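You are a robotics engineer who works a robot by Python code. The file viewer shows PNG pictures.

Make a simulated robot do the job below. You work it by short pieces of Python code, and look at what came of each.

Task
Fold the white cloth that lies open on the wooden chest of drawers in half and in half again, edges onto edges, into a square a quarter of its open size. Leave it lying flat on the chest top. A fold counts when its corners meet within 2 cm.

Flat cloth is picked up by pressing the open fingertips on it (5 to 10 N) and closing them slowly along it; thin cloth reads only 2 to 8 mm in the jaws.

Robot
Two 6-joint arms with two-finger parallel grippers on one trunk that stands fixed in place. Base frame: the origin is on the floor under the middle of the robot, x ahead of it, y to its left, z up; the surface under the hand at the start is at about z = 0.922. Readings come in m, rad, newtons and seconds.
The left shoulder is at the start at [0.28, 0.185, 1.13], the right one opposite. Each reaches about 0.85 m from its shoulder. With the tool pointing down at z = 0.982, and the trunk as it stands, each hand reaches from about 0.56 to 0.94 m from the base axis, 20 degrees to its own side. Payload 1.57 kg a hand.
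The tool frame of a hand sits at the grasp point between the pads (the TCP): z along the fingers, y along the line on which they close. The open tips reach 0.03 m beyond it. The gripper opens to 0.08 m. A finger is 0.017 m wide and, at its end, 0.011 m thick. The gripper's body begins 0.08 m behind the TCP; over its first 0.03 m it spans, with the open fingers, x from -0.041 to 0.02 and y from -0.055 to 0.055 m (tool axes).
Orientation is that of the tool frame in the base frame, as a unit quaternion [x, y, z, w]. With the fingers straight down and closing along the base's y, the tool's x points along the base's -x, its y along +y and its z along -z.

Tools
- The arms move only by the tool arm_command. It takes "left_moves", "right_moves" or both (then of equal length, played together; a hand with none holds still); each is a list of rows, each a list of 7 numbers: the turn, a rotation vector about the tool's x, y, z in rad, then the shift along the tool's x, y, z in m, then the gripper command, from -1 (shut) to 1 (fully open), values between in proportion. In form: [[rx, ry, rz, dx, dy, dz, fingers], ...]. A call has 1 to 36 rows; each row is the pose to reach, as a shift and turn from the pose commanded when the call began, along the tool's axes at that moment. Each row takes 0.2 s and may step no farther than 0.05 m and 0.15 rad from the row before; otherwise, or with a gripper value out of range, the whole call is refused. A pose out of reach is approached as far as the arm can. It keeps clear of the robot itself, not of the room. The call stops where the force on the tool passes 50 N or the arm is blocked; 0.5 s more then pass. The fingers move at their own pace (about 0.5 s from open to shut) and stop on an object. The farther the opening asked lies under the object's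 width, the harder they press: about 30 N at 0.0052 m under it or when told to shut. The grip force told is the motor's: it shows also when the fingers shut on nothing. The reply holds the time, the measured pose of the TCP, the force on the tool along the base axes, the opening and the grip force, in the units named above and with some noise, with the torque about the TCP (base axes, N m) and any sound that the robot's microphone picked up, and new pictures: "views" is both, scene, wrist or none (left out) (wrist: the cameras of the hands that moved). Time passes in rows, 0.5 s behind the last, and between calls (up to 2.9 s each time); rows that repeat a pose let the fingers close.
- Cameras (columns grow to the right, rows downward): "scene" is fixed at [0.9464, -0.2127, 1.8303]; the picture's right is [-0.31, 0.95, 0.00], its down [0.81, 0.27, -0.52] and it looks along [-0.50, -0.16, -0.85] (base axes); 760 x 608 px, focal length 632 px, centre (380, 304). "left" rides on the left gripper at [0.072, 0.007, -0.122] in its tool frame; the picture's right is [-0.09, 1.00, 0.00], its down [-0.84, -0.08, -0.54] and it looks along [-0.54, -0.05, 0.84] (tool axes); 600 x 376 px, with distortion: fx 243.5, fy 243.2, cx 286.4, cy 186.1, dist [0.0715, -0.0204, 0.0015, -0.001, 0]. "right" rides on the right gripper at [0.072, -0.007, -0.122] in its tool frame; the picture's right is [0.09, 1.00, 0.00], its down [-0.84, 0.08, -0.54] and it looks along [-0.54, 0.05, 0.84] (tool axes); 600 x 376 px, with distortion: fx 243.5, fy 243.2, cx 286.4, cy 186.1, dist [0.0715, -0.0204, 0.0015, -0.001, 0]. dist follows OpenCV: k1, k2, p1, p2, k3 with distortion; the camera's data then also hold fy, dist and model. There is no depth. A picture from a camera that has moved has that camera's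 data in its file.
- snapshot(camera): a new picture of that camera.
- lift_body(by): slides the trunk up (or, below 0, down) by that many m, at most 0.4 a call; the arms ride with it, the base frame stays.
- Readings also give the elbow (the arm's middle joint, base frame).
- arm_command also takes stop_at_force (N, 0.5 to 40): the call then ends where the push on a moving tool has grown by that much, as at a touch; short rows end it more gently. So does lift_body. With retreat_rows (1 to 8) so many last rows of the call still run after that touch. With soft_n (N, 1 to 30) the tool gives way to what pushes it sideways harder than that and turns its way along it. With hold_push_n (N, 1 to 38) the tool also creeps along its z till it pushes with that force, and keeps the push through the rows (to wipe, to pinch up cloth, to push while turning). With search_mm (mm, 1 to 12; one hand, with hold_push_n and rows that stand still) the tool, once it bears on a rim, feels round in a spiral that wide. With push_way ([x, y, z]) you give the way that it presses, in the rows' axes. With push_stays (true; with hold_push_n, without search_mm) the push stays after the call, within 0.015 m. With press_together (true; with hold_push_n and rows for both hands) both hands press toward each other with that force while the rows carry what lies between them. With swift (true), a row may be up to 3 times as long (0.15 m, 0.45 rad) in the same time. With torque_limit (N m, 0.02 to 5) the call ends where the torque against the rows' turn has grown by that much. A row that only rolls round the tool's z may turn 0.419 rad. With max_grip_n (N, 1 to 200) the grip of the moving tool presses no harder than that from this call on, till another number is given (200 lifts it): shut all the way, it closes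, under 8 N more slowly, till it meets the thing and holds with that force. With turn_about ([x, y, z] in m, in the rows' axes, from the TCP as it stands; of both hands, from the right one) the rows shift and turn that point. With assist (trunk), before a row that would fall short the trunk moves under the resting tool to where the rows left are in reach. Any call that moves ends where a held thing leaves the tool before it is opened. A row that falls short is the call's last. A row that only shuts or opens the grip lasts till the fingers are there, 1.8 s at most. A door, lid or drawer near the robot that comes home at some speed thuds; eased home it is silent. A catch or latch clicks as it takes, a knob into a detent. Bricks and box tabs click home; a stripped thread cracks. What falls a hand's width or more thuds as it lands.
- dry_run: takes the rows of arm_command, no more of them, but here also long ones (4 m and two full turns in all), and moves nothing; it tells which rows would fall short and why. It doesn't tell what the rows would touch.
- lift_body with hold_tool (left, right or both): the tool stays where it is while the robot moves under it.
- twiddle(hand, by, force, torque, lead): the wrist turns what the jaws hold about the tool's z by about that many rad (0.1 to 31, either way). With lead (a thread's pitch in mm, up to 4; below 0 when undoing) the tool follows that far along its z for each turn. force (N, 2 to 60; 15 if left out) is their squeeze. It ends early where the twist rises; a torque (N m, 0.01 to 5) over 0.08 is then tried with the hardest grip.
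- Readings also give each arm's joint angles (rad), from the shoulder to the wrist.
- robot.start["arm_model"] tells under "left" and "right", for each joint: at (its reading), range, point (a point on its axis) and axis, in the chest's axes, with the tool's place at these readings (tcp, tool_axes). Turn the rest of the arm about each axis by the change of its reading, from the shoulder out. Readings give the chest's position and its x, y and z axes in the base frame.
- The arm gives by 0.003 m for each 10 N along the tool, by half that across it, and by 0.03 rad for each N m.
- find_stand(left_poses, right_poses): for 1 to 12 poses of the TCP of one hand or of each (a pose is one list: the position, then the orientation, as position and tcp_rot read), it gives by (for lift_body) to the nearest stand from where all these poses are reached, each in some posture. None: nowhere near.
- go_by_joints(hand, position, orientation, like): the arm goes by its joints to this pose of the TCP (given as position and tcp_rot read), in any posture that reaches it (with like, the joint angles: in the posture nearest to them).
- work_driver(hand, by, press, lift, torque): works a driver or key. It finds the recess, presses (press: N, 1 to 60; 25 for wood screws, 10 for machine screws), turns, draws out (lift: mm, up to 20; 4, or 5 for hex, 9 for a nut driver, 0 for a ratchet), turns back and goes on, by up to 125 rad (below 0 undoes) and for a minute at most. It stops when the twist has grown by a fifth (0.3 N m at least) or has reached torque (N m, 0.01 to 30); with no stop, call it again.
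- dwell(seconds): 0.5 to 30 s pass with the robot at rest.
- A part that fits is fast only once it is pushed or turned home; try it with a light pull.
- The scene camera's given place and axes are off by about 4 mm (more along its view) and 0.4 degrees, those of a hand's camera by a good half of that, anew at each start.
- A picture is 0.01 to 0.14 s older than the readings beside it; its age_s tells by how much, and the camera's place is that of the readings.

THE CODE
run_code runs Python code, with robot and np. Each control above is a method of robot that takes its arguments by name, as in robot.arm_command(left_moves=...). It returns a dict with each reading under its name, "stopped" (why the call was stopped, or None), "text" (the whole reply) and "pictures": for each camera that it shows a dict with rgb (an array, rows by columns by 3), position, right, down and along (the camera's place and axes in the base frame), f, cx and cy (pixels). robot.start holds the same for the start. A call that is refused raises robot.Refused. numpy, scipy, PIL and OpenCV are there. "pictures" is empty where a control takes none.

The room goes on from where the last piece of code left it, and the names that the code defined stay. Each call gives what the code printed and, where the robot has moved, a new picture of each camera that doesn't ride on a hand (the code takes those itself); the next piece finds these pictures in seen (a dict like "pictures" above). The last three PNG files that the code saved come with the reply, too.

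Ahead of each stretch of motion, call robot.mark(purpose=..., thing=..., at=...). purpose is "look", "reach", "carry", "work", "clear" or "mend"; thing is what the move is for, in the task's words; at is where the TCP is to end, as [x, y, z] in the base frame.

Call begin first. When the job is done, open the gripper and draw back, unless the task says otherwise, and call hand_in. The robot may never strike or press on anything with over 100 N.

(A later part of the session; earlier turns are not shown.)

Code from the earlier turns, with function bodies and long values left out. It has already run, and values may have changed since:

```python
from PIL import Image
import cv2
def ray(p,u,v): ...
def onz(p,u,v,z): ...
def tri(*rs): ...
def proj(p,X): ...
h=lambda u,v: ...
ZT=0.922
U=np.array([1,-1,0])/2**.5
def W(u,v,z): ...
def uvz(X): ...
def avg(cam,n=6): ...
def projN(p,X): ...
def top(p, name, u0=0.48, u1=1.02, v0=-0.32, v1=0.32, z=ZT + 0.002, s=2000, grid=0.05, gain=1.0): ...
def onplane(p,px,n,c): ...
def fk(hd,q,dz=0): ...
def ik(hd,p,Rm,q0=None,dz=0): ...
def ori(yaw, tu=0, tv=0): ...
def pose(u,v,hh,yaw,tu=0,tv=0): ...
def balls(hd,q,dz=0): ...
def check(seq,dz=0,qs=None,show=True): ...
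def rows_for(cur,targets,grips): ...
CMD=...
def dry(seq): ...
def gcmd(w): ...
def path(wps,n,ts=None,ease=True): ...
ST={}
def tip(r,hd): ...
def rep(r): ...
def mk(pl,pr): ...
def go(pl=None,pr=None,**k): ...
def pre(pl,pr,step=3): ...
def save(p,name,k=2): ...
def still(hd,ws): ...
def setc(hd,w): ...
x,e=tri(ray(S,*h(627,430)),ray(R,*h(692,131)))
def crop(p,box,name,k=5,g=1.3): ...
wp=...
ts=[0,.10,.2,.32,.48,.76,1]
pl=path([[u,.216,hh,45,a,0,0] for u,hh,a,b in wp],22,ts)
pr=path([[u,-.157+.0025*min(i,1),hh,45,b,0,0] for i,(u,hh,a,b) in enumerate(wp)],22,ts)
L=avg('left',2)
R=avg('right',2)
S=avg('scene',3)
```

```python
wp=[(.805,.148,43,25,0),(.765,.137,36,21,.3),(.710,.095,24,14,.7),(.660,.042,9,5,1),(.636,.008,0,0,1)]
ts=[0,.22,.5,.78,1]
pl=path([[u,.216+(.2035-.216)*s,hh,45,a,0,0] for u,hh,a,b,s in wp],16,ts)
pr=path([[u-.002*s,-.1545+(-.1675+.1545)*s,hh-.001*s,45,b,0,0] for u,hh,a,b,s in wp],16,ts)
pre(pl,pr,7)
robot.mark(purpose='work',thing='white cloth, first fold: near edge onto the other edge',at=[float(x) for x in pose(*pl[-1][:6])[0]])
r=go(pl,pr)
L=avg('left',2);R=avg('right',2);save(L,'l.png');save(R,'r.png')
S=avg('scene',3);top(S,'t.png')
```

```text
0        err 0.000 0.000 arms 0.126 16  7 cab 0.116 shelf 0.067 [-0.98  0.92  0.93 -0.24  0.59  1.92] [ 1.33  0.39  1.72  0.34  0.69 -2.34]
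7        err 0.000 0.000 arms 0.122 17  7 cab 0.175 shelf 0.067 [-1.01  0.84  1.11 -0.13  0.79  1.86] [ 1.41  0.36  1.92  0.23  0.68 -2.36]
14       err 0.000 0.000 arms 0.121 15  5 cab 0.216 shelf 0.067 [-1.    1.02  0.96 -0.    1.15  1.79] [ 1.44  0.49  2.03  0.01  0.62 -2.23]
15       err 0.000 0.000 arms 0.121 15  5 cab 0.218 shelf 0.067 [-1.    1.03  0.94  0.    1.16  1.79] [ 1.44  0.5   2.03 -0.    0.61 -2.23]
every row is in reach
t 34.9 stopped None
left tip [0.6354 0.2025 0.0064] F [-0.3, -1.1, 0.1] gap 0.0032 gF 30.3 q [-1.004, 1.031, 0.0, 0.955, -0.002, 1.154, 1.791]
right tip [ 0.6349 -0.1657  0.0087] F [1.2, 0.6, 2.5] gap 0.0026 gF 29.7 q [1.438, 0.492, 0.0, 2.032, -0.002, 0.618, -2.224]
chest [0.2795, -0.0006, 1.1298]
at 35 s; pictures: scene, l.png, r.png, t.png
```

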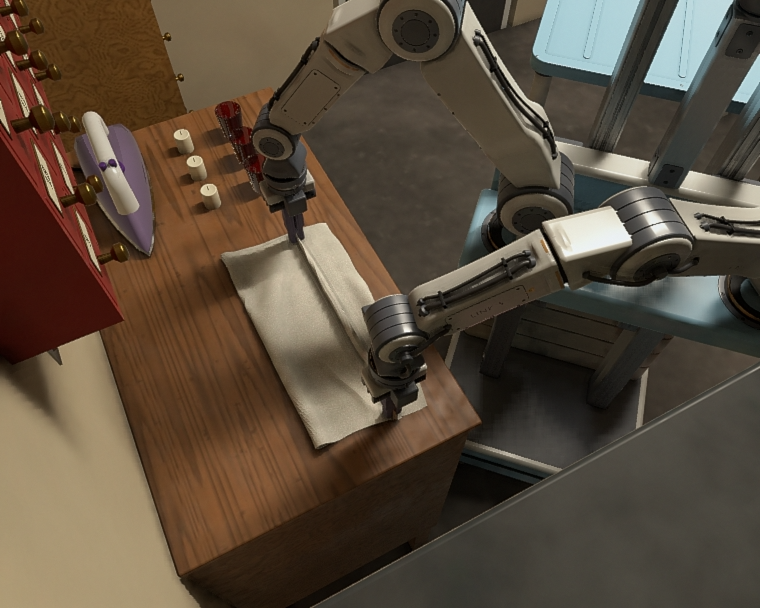

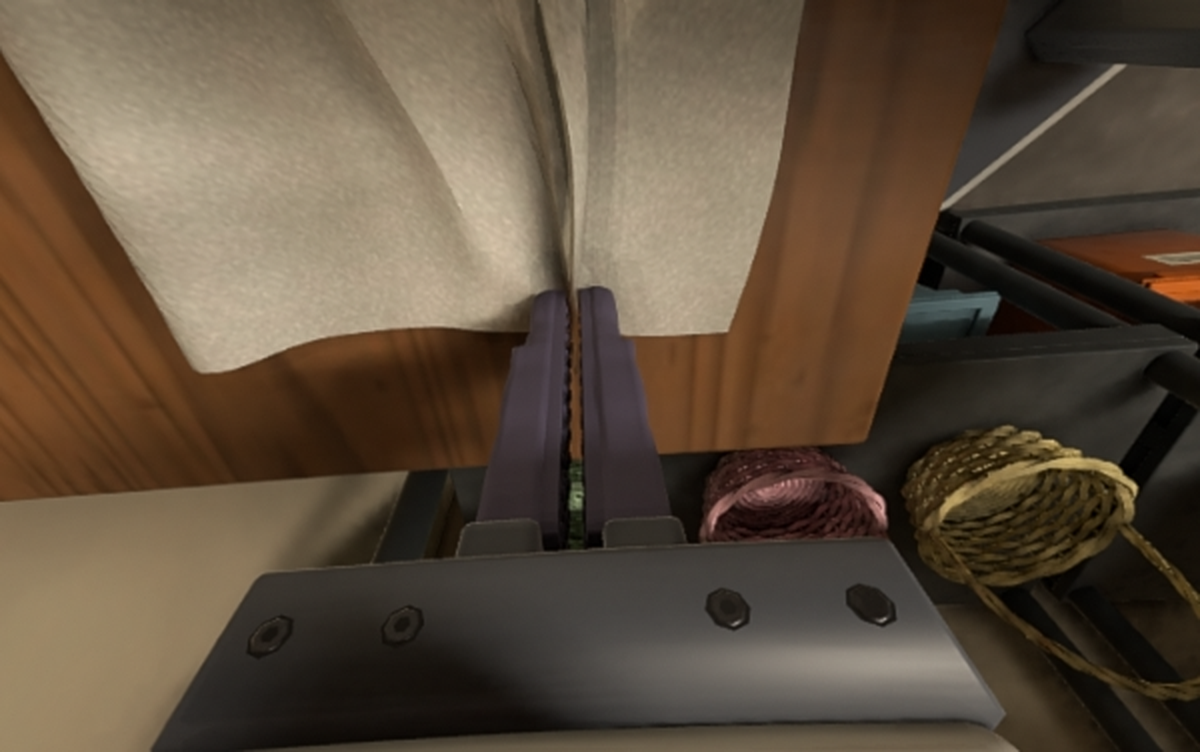

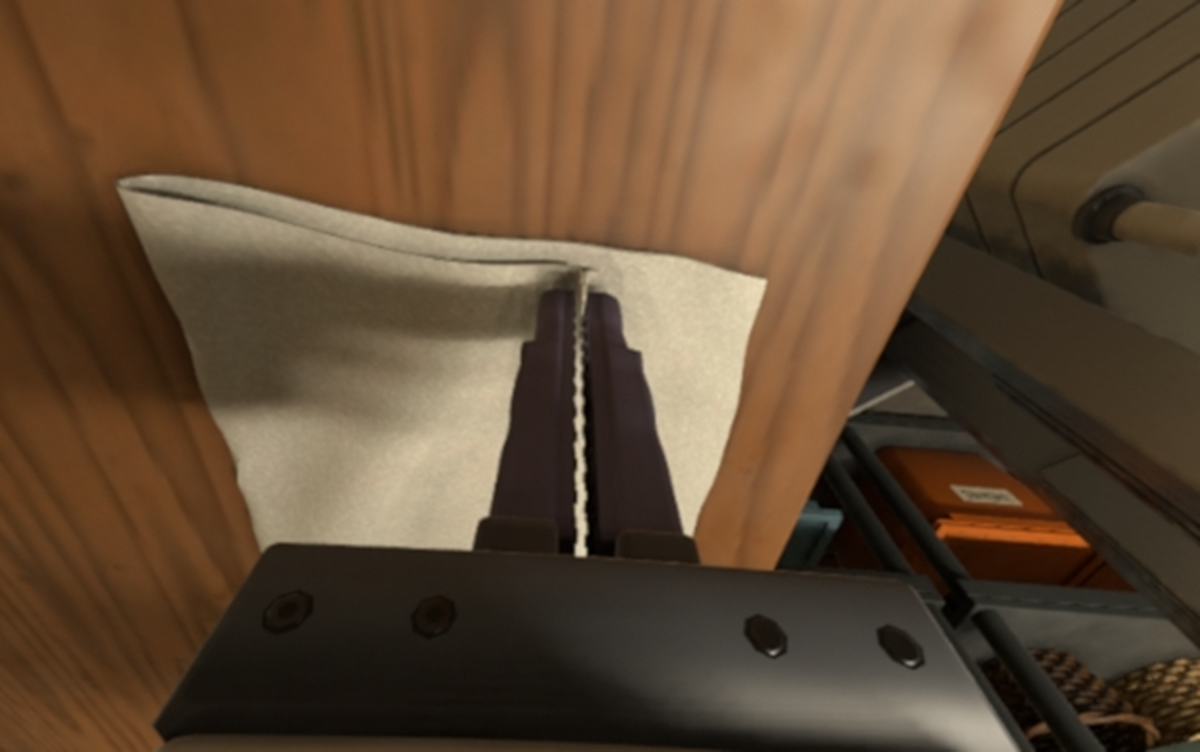

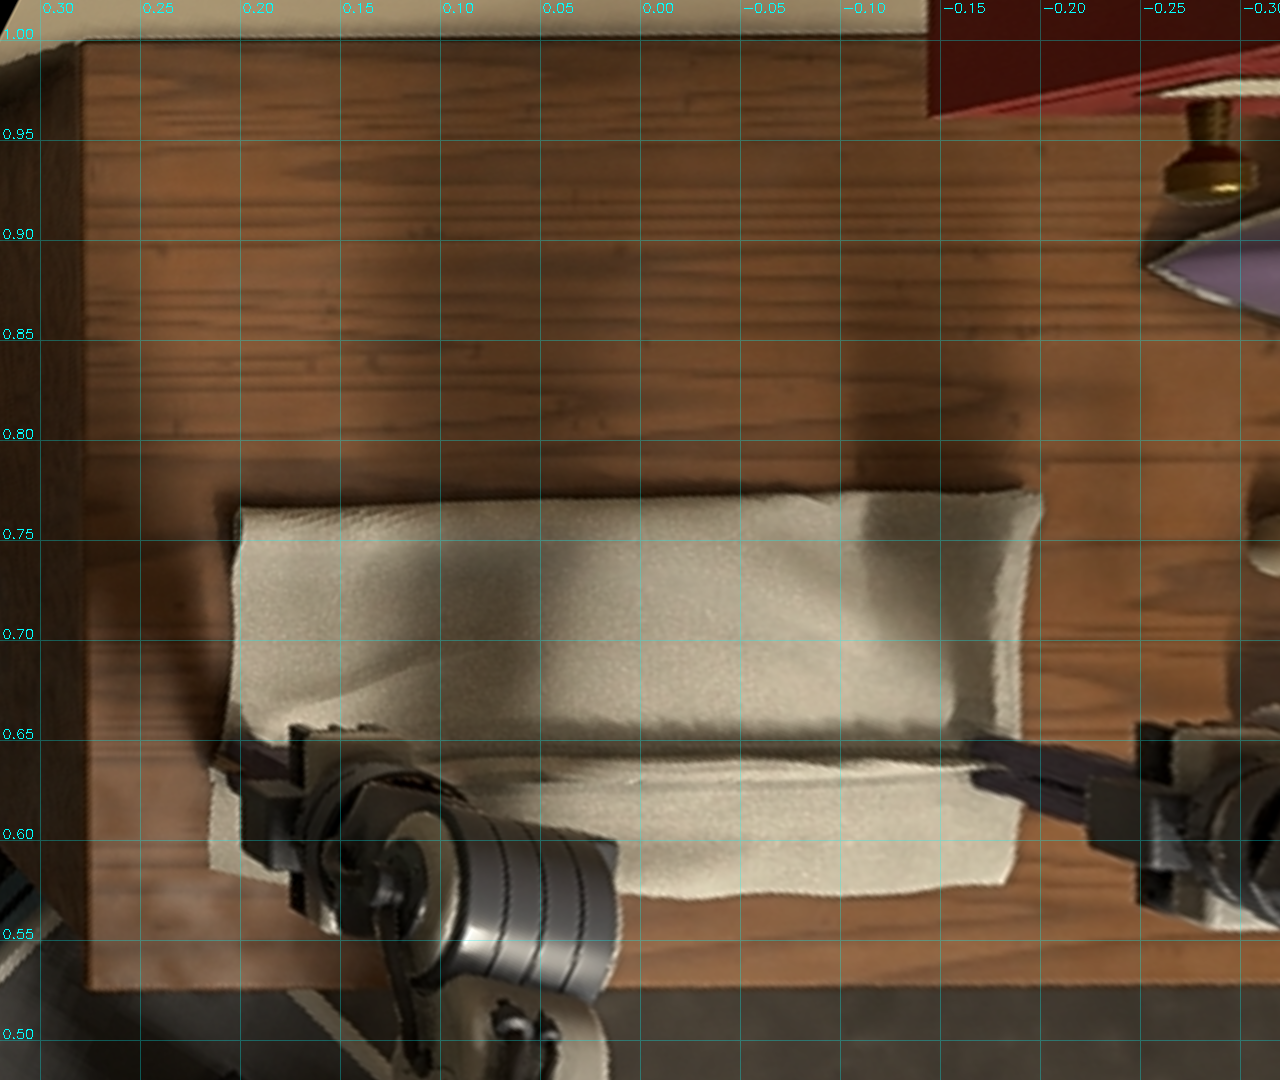

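```python
a=top(L,None,.54,.80,.10,.28,s=3500,grid=.02,z=ZT+.003);b=top(R,None,.54,.80,-.26,-.08,s=3500,grid=.02,z=ZT+.003)
l0=ST['left'].copy(); r0=ST['right'].copy()
ws=np.linspace(0.003,0.064,9)[1:]
pl=np.array([l0+[-(w-.003)/2,0,0,0,0,0,w] for w in ws]); pr=np.array([r0+[-(w-.003)/2,0,0,0,0,0,w] for w in ws])
robot.mark(purpose='clear',thing='white cloth, let the corners go',at=[float(x) for x in pose(*pl[-1][:6])[0]])
r=go(pl,pr)
L=avg('left',2);R=avg('right',2);save(L,'l.png');save(R,'r.png')
S=avg('scene',3);top(S,'t.png')
```

```text
t 37.0 stopped None
left tip [0.6035 0.2021 0.0078] F [-0.1, -0.2, -0.2] gap 0.0641 gF 0.0 q [-1.018, 0.909, 0.0, 1.203, -0.003, 1.026, 1.806]
right tip [ 0.6038 -0.1668  0.0075] F [0.5, -1.2, 0.6] gap 0.0647 gF 0.1 q [1.489, 0.447, 0.0, 2.126, 0.0, 0.569, -2.276]
chest [0.2795, -0.0007, 1.1297]
at 37 s; pictures: scene, l.png, r.png, t.png
```

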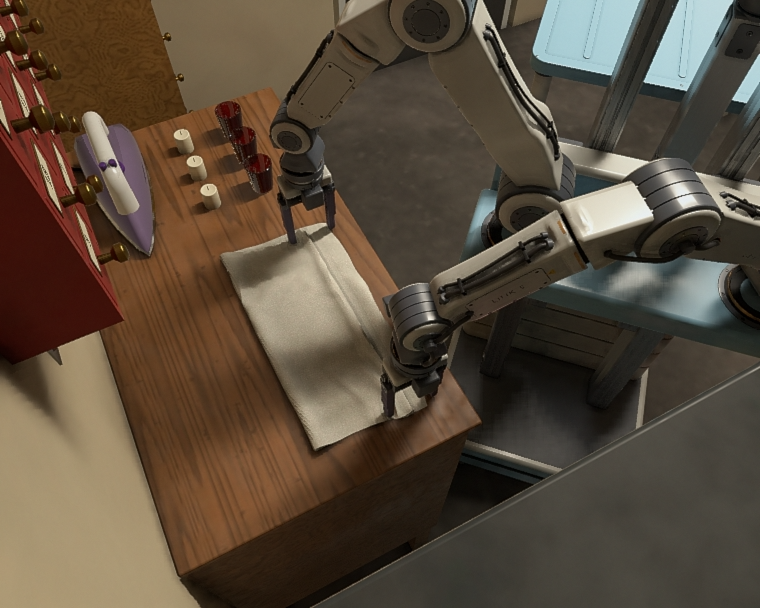

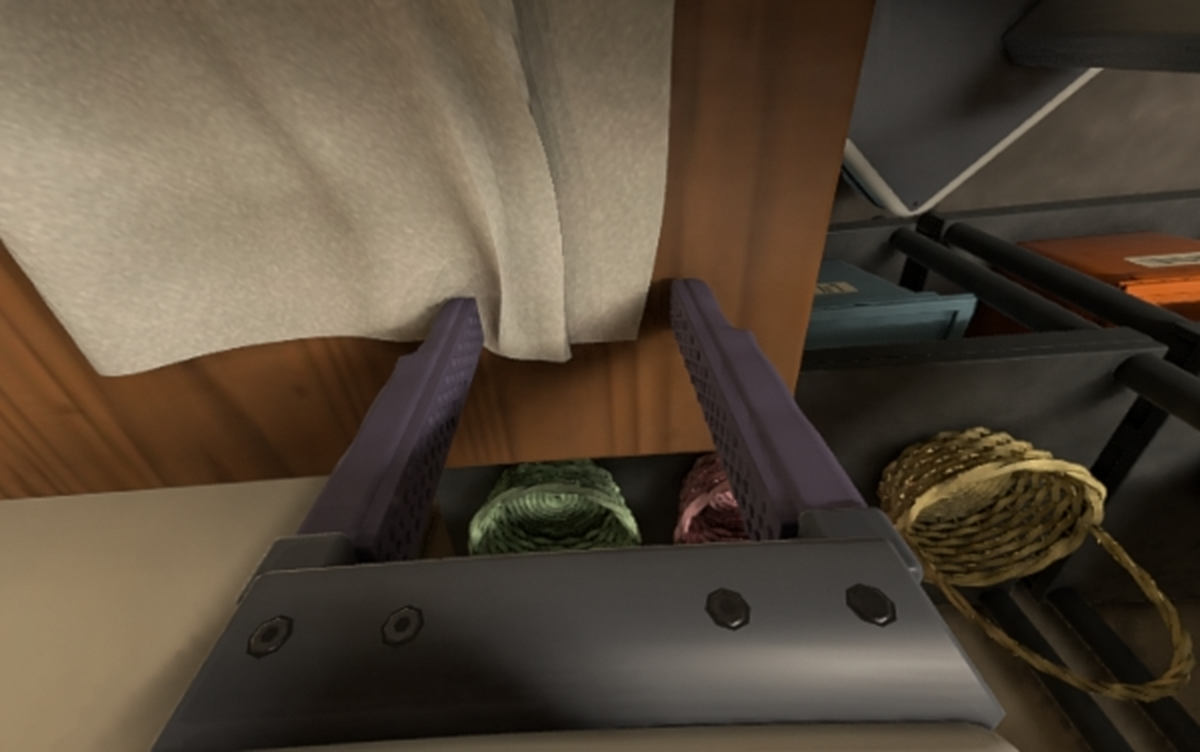

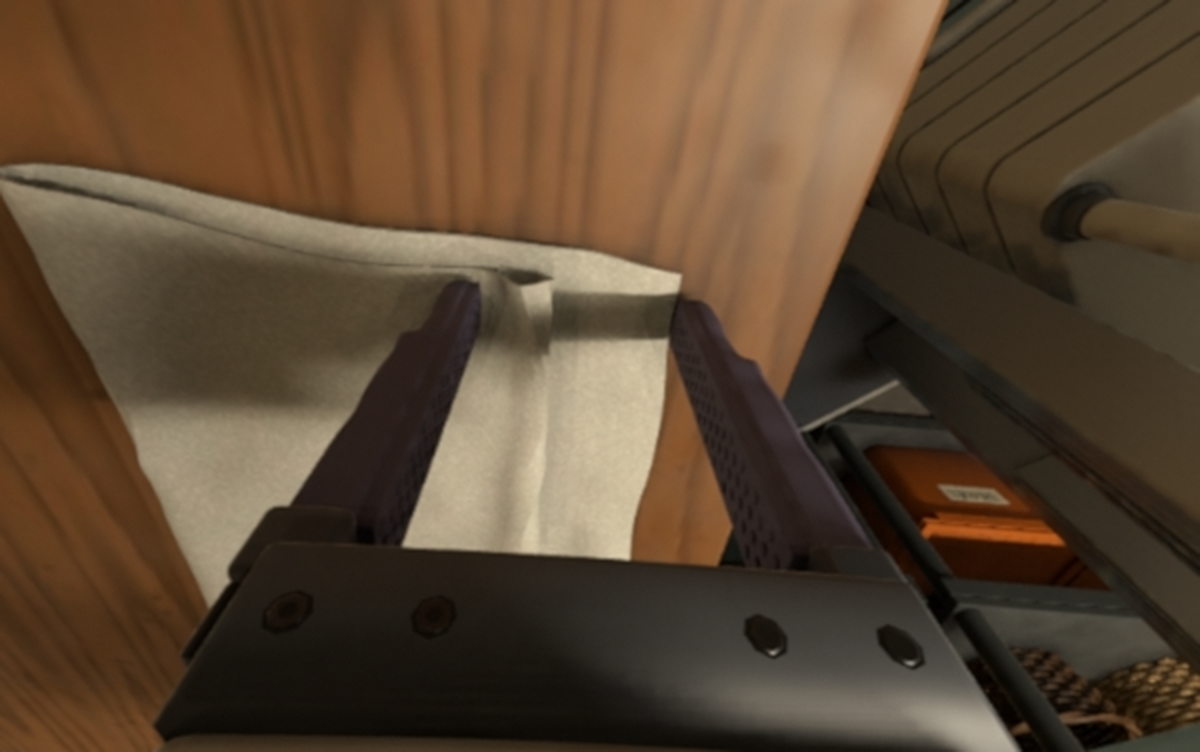

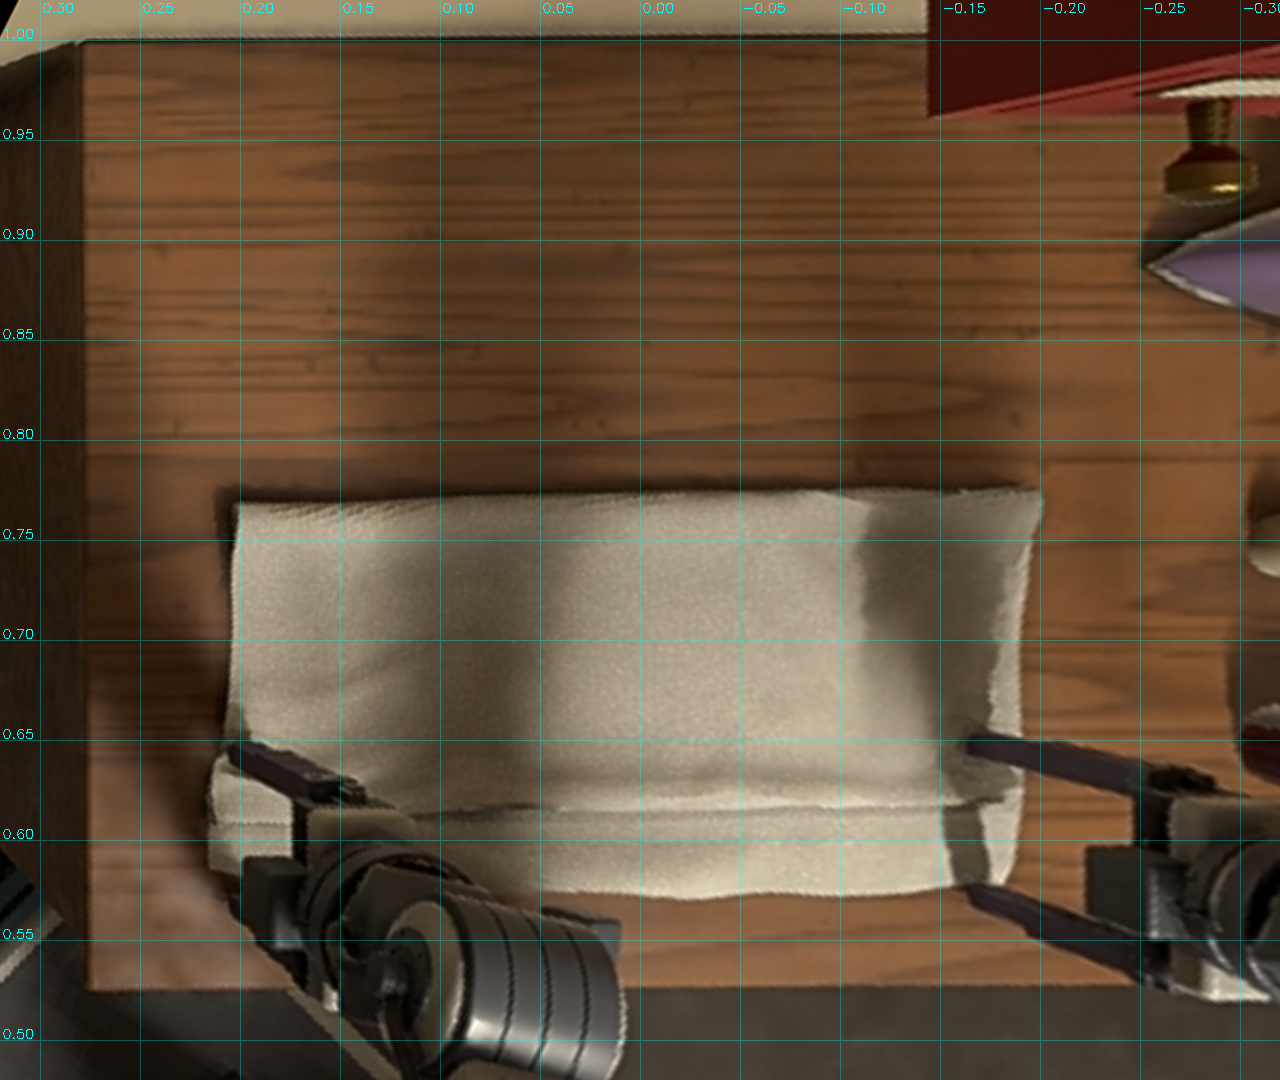

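```python
L=avg('left',8);R=avg('right',8);S=avg('scene',10)
crop(L,(200,0,380,200),'l.png',6,1.4);crop(R,(200,100,380,280),'r.png',6,1.2)
a=crop(S,(370,375,440,445),None,10,1.5);b=crop(S,(280,205,350,275),None,10,1.3)
Image.fromarray(np.hstack([a,b])).save('s.png')
```

```text
at 37 s; pictures: l.png, r.png, s.png
```

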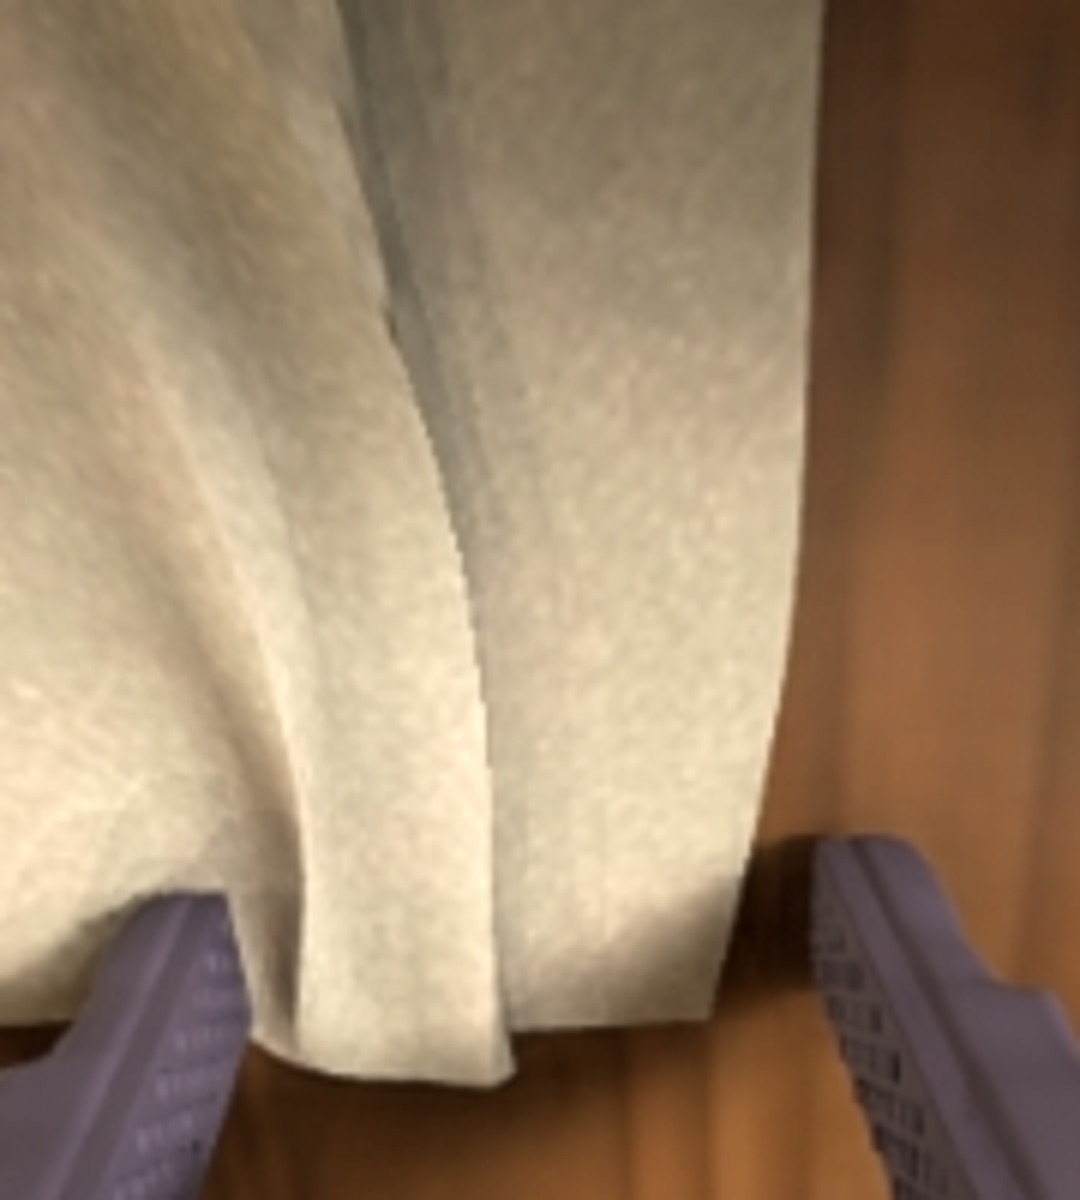

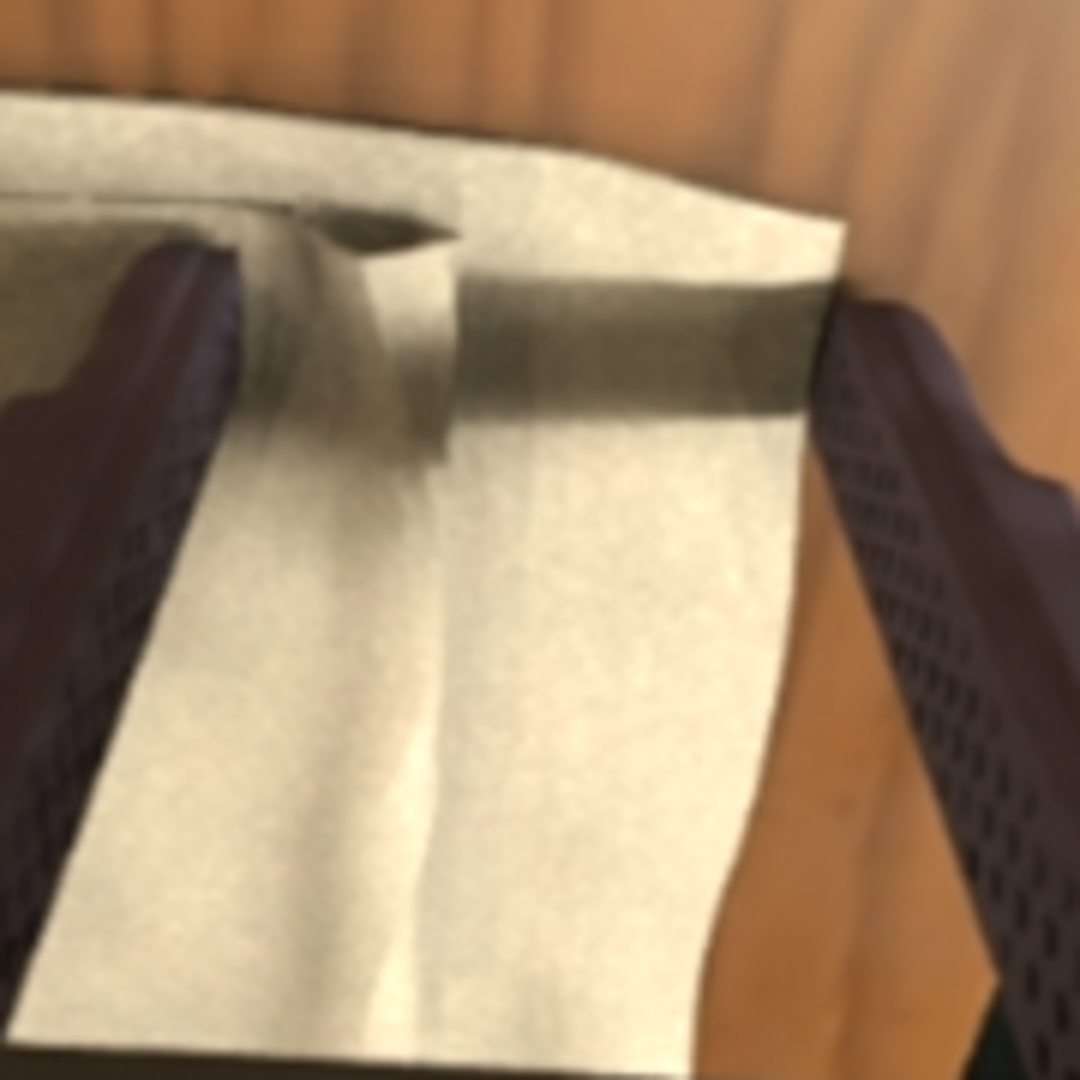

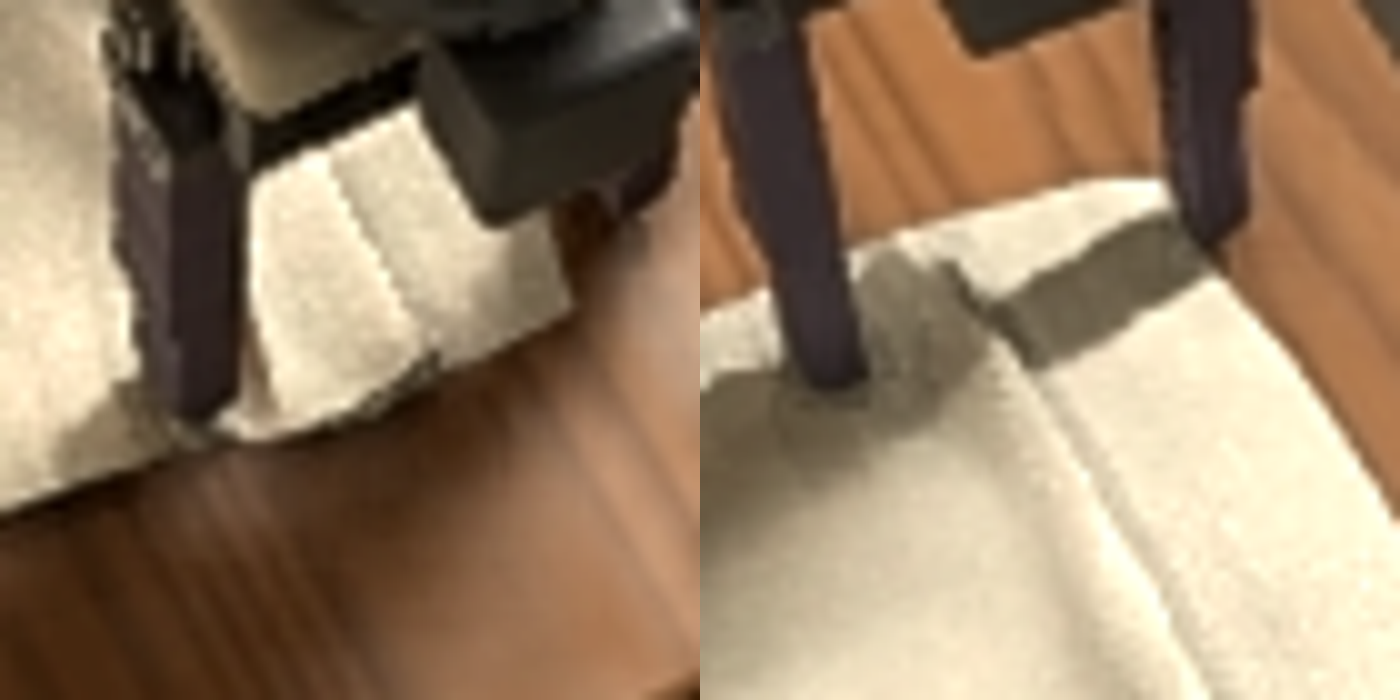

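```python
cl=lambda x,y:(200+x/6-.5,y/6-.5); cr=lambda x,y:(200+x/6-.5,100+y/6-.5)
sa=lambda x,y:(370+x/10-.5,375+y/10-.5); sb=lambda x,y:(280+(x-700)/10-.5,205+y/10-.5)
def T(a,b): x,e=tri(a,b); return uvz(x)-[0,0,ZT],round(e[0],4)
print('bottom L corner',T(ray(L,*cl(712,1018)),ray(S,*sa(573,305))))
print('top L end',T(ray(L,*cl(515,1072)),ray(S,*sa(428,350))))
print('L crest',T(ray(L,*cl(298,1060)),ray(S,*sa(280,420))))
print('bottom R corner',T(ray(R,*cr(845,222)),ray(S,*sb(1165,182))))
print('top R end',T(ray(R,*cr(458,236)),ray(S,*sb(945,262))))
for n,p,px in [('L bottom',L,cl(712,1018)),('L top',L,cl(515,1072)),('R bottom',R,cr(845,222)),('R top',R,cr(458,236))]:
    print(n,uvz(onz(p,*px,ZT+.003)))
L=avg('left',20);R=avg('right',20);S=avg('scene',20)
def enh(p,box,k,sig=10,g=3.0):
    im=cv2.cvtColor(p['rgb'],cv2.COLOR_RGB2GRAY).astype(np.float32)
    d=im-cv2.GaussianBlur(im,(0,0),sig); o=np.clip(128+g*d+0.4*(im-150),0,255).astype(np.uint8)
    o=Image.fromarray(o).crop(box); return o.resize((o.width*k,o.height*k),Image.BICUBIC)
enh(L,(180,0,380,200),5).save('l.png');enh(R,(200,100,380,280),6).save('r.png');enh(S,(270,205,440,440),5).save('s.png')
```

```text
bottom L corner (array([0.5835, 0.2161, 0.0045]), np.float64(0.0029))
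top L end (array([0.6081, 0.216 , 0.0128]), np.float64(0.0037))
L crest (array([0.6332, 0.2147, 0.0084]), np.float64(0.0029))
bottom R corner (array([ 0.5733, -0.181 ,  0.0023]), np.float64(0.004))
top R end (array([ 0.6169, -0.1776,  0.0063]), np.float64(0.0046))
L bottom [0.5805 0.2178 0.925 ]
L top [0.6052 0.2233 0.925 ]
R bottom [ 0.5694 -0.1808  0.925 ]
R top [ 0.6124 -0.1752  0.925 ]
at 37 s; pictures: l.png, r.png, s.png
```

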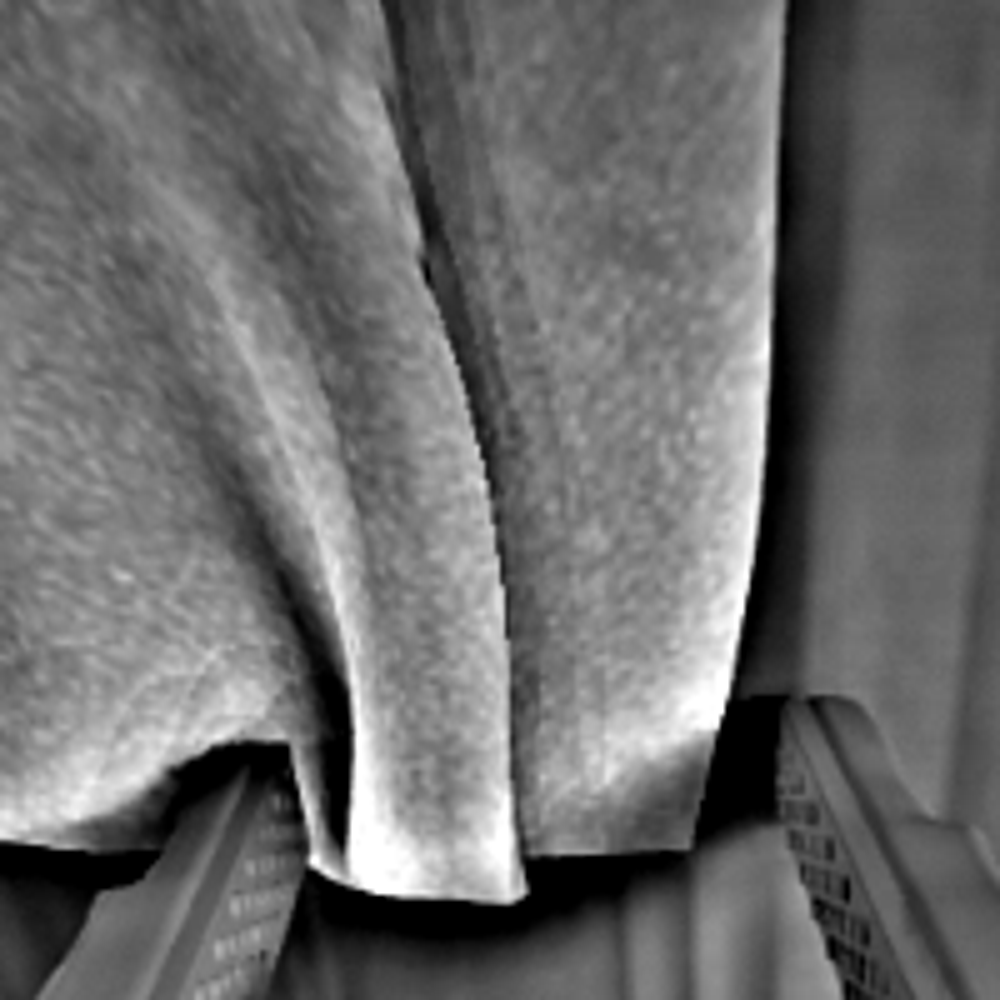

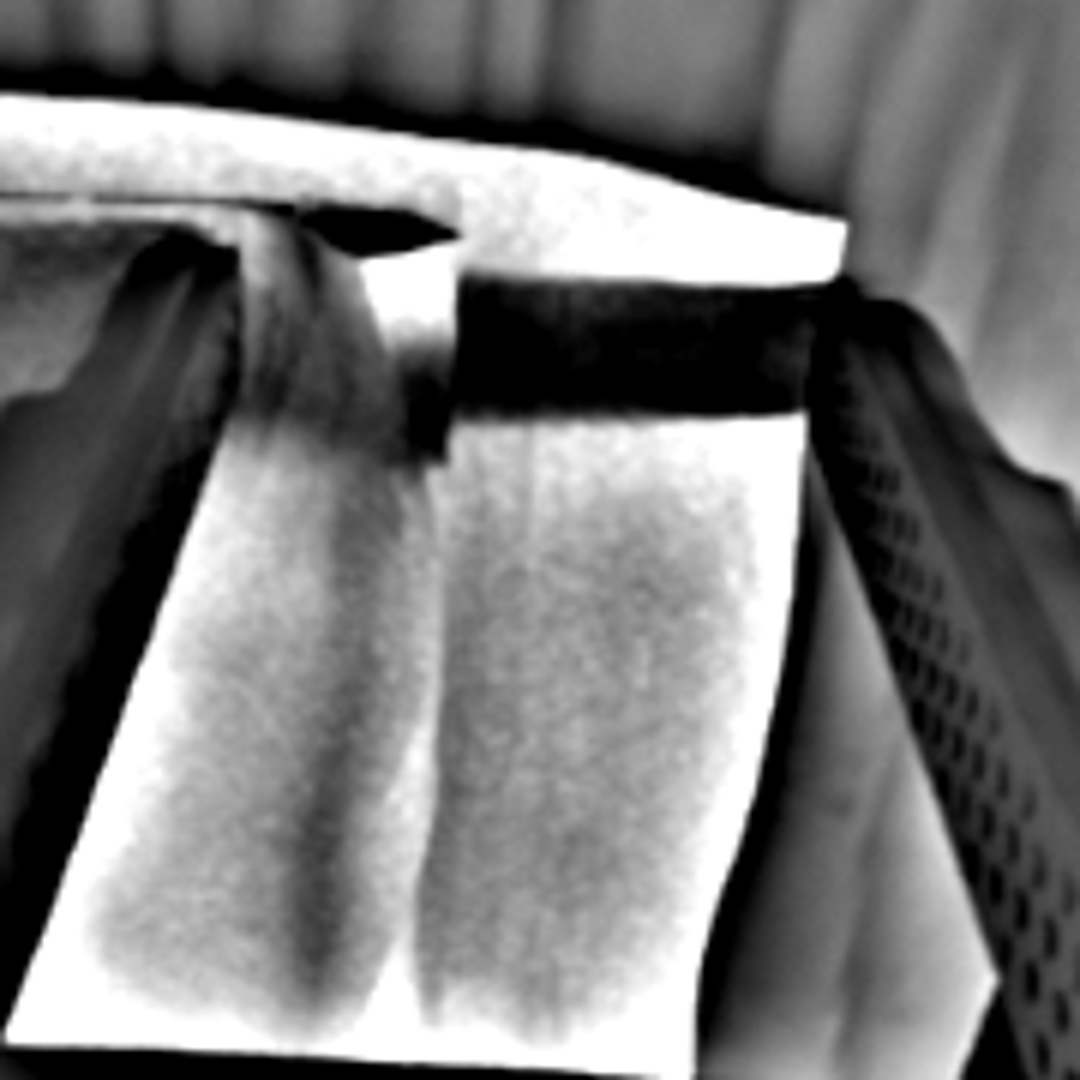

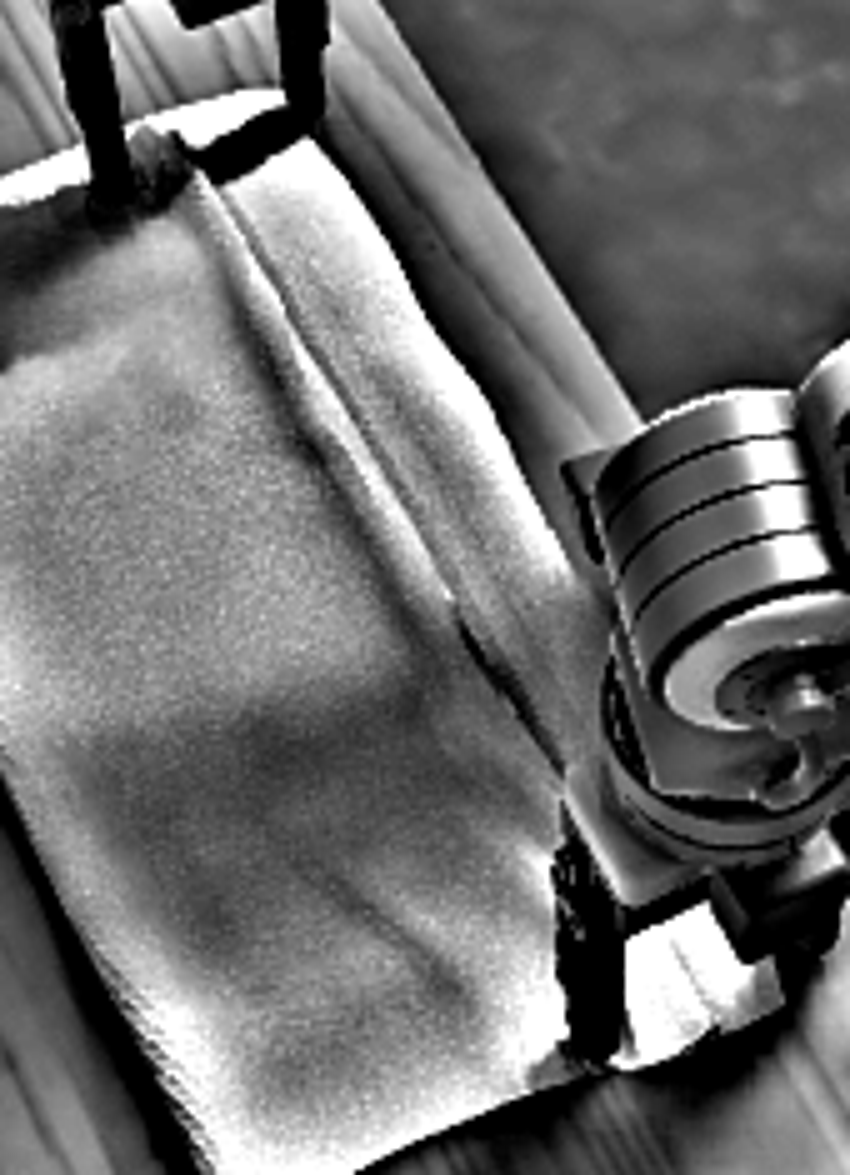

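```python
def enhp(p,lo,hi):
    q=dict(p); g=cv2.cvtColor(p['rgb'],cv2.COLOR_RGB2GRAY).astype(np.float32)
    g=np.clip((g-lo)/(hi-lo)*255,0,255).astype(np.uint8); q['rgb']=np.dstack([g]*3); return q
a=top(enhp(L,90,190),'l.png',.56,.68,.08,.24,s=7000,grid=.02,z=ZT+.004)
b=top(enhp(R,150,215),'r.png',.56,.68,-.20,-.04,s=7000,grid=.02,z=ZT+.004)
b=top(enhp(R,40,130),'r2.png',.56,.68,-.20,-.12,s=7000,grid=.02,z=ZT+.004)
```

```text
at 37 s; pictures: l.png, r.png, r2.png
```

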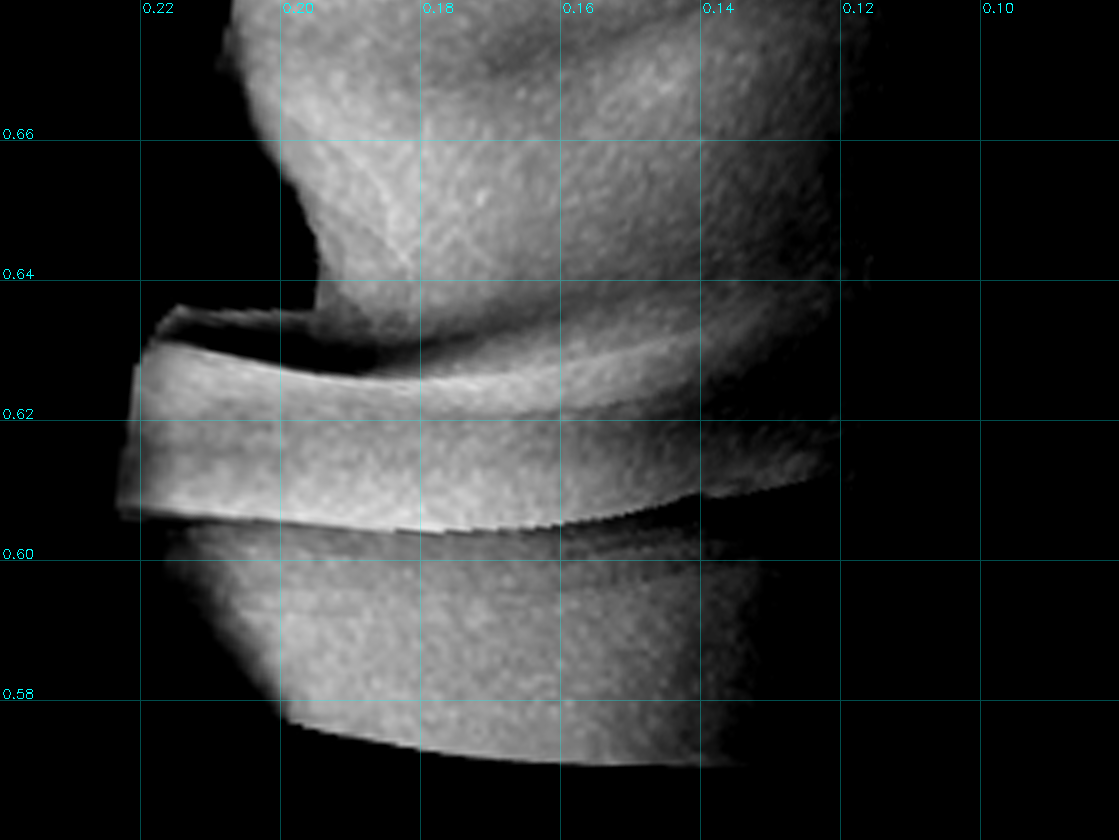

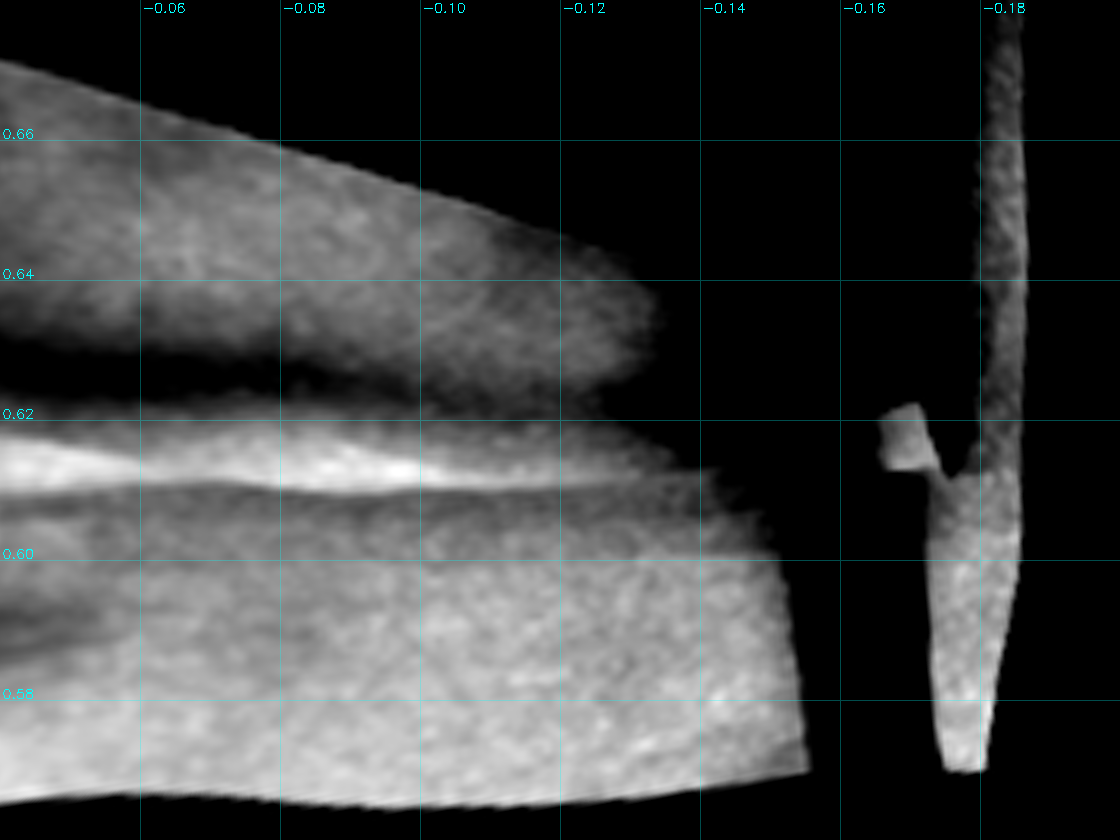

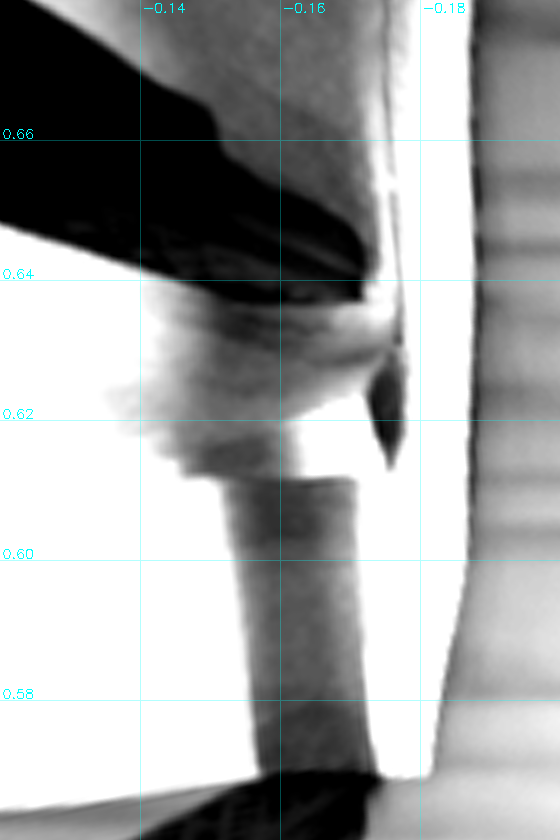

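```python
l0=ST['left'].copy(); r0=ST['right'].copy()
pl=path([l0,[.612,.201,.021,45,0,0,.066],[.668,.195,.023,45,0,0,.07],[.681,.193,.007,45,0,0,.07]],7,[0,.28,.72,1])
pr=path([r0,[.610,-.167,.020,45,0,0,.066],[.666,-.165,.022,45,0,0,.07],[.679,-.164,.006,45,0,0,.07]],7,[0,.28,.72,1])
print(robot.dry_run(**mk(pl,pr))['text'])
robot.mark(purpose='mend',thing='white cloth, roll out the tucked-under top edge',at=[float(x) for x in pose(*pl[-1][:6])[0]])
r=go(pl,pr)
L0=avg('left',2);R0p=avg('right',2)
def slide(hd,ws,w0,axis=0,sgn=1):
    out=[]
    for w in ws:
        x=ST[hd].copy(); x[axis]+=sgn*(w0-w)/2; x[6]=w; out.append(x)
    return np.array(out)
ws=[.07]*4+[.065,.06,.055,.05]
r=go(slide('left',ws,.07),slide('right',ws,.07),hold_push_n=5)
L=avg('left',2);R=avg('right',2);S=avg('scene',2)
def pair(L,R,name,u0=.54,u1=.80,s=3000):
    a=top(L,None,u0,u1,.09,.26,s=s,grid=.02,z=ZT+.003,gain=1.2);b=top(R,None,u0,u1,-.22,-.05,s=s,grid=.02,z=ZT+.003)
    im=np.hstack([a,b])
    if name: Image.fromarray(im).save(name)
    return im
pair(L0,R0p,'a.png');pair(L,R,'b.png');top(S,'t.png',.5,.85,-.25,.28,s=2400)
```

```text
left hand would fall short: row 6, 7 (row 6: the arm is stretched; short by 0.005 m and 0.0 rad; no clear posture reaches the last pose from here; it does with the tool turned by [-0.192, -0.192, 0.0] rad about the base axes; with assist the robot looks for a place from which the rows are in reach)
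t 39.3 stopped None
left tip [0.6735 0.1955 0.0183] F [-0.5, -0.2, 0.2] gap 0.07 gF 0.0 q [-1.004, 1.353, 0.0, 0.23, -0.002, 1.557, 1.789]
right tip [ 0.6758 -0.1621  0.013 ] F [-0.1, 0.5, -0.3] gap 0.0705 gF 0.0 q [1.368, 0.545, 0.0, 1.894, -0.003, 0.705, -2.15]
chest [0.28, 0.0003, 1.1268]
t 41.1 stopped None
left tip [0.6738 0.1968 0.0065] F [0.2, 0.4, 0.3] gap 0.0649 gF 0.1 q [-1.002, 1.368, 0.0, 0.236, -0.002, 1.536, 1.789]
right tip [ 0.6764 -0.1626  0.0046] F [-0.2, -0.3, 0.0] gap 0.0645 gF 0.0 q [1.365, 0.567, 0.0, 1.89, -0.003, 0.686, -2.149]
chest [0.28, 0.0003, 1.1268]
at 41 s; pictures: scene, a.png, b.png, t.png
```

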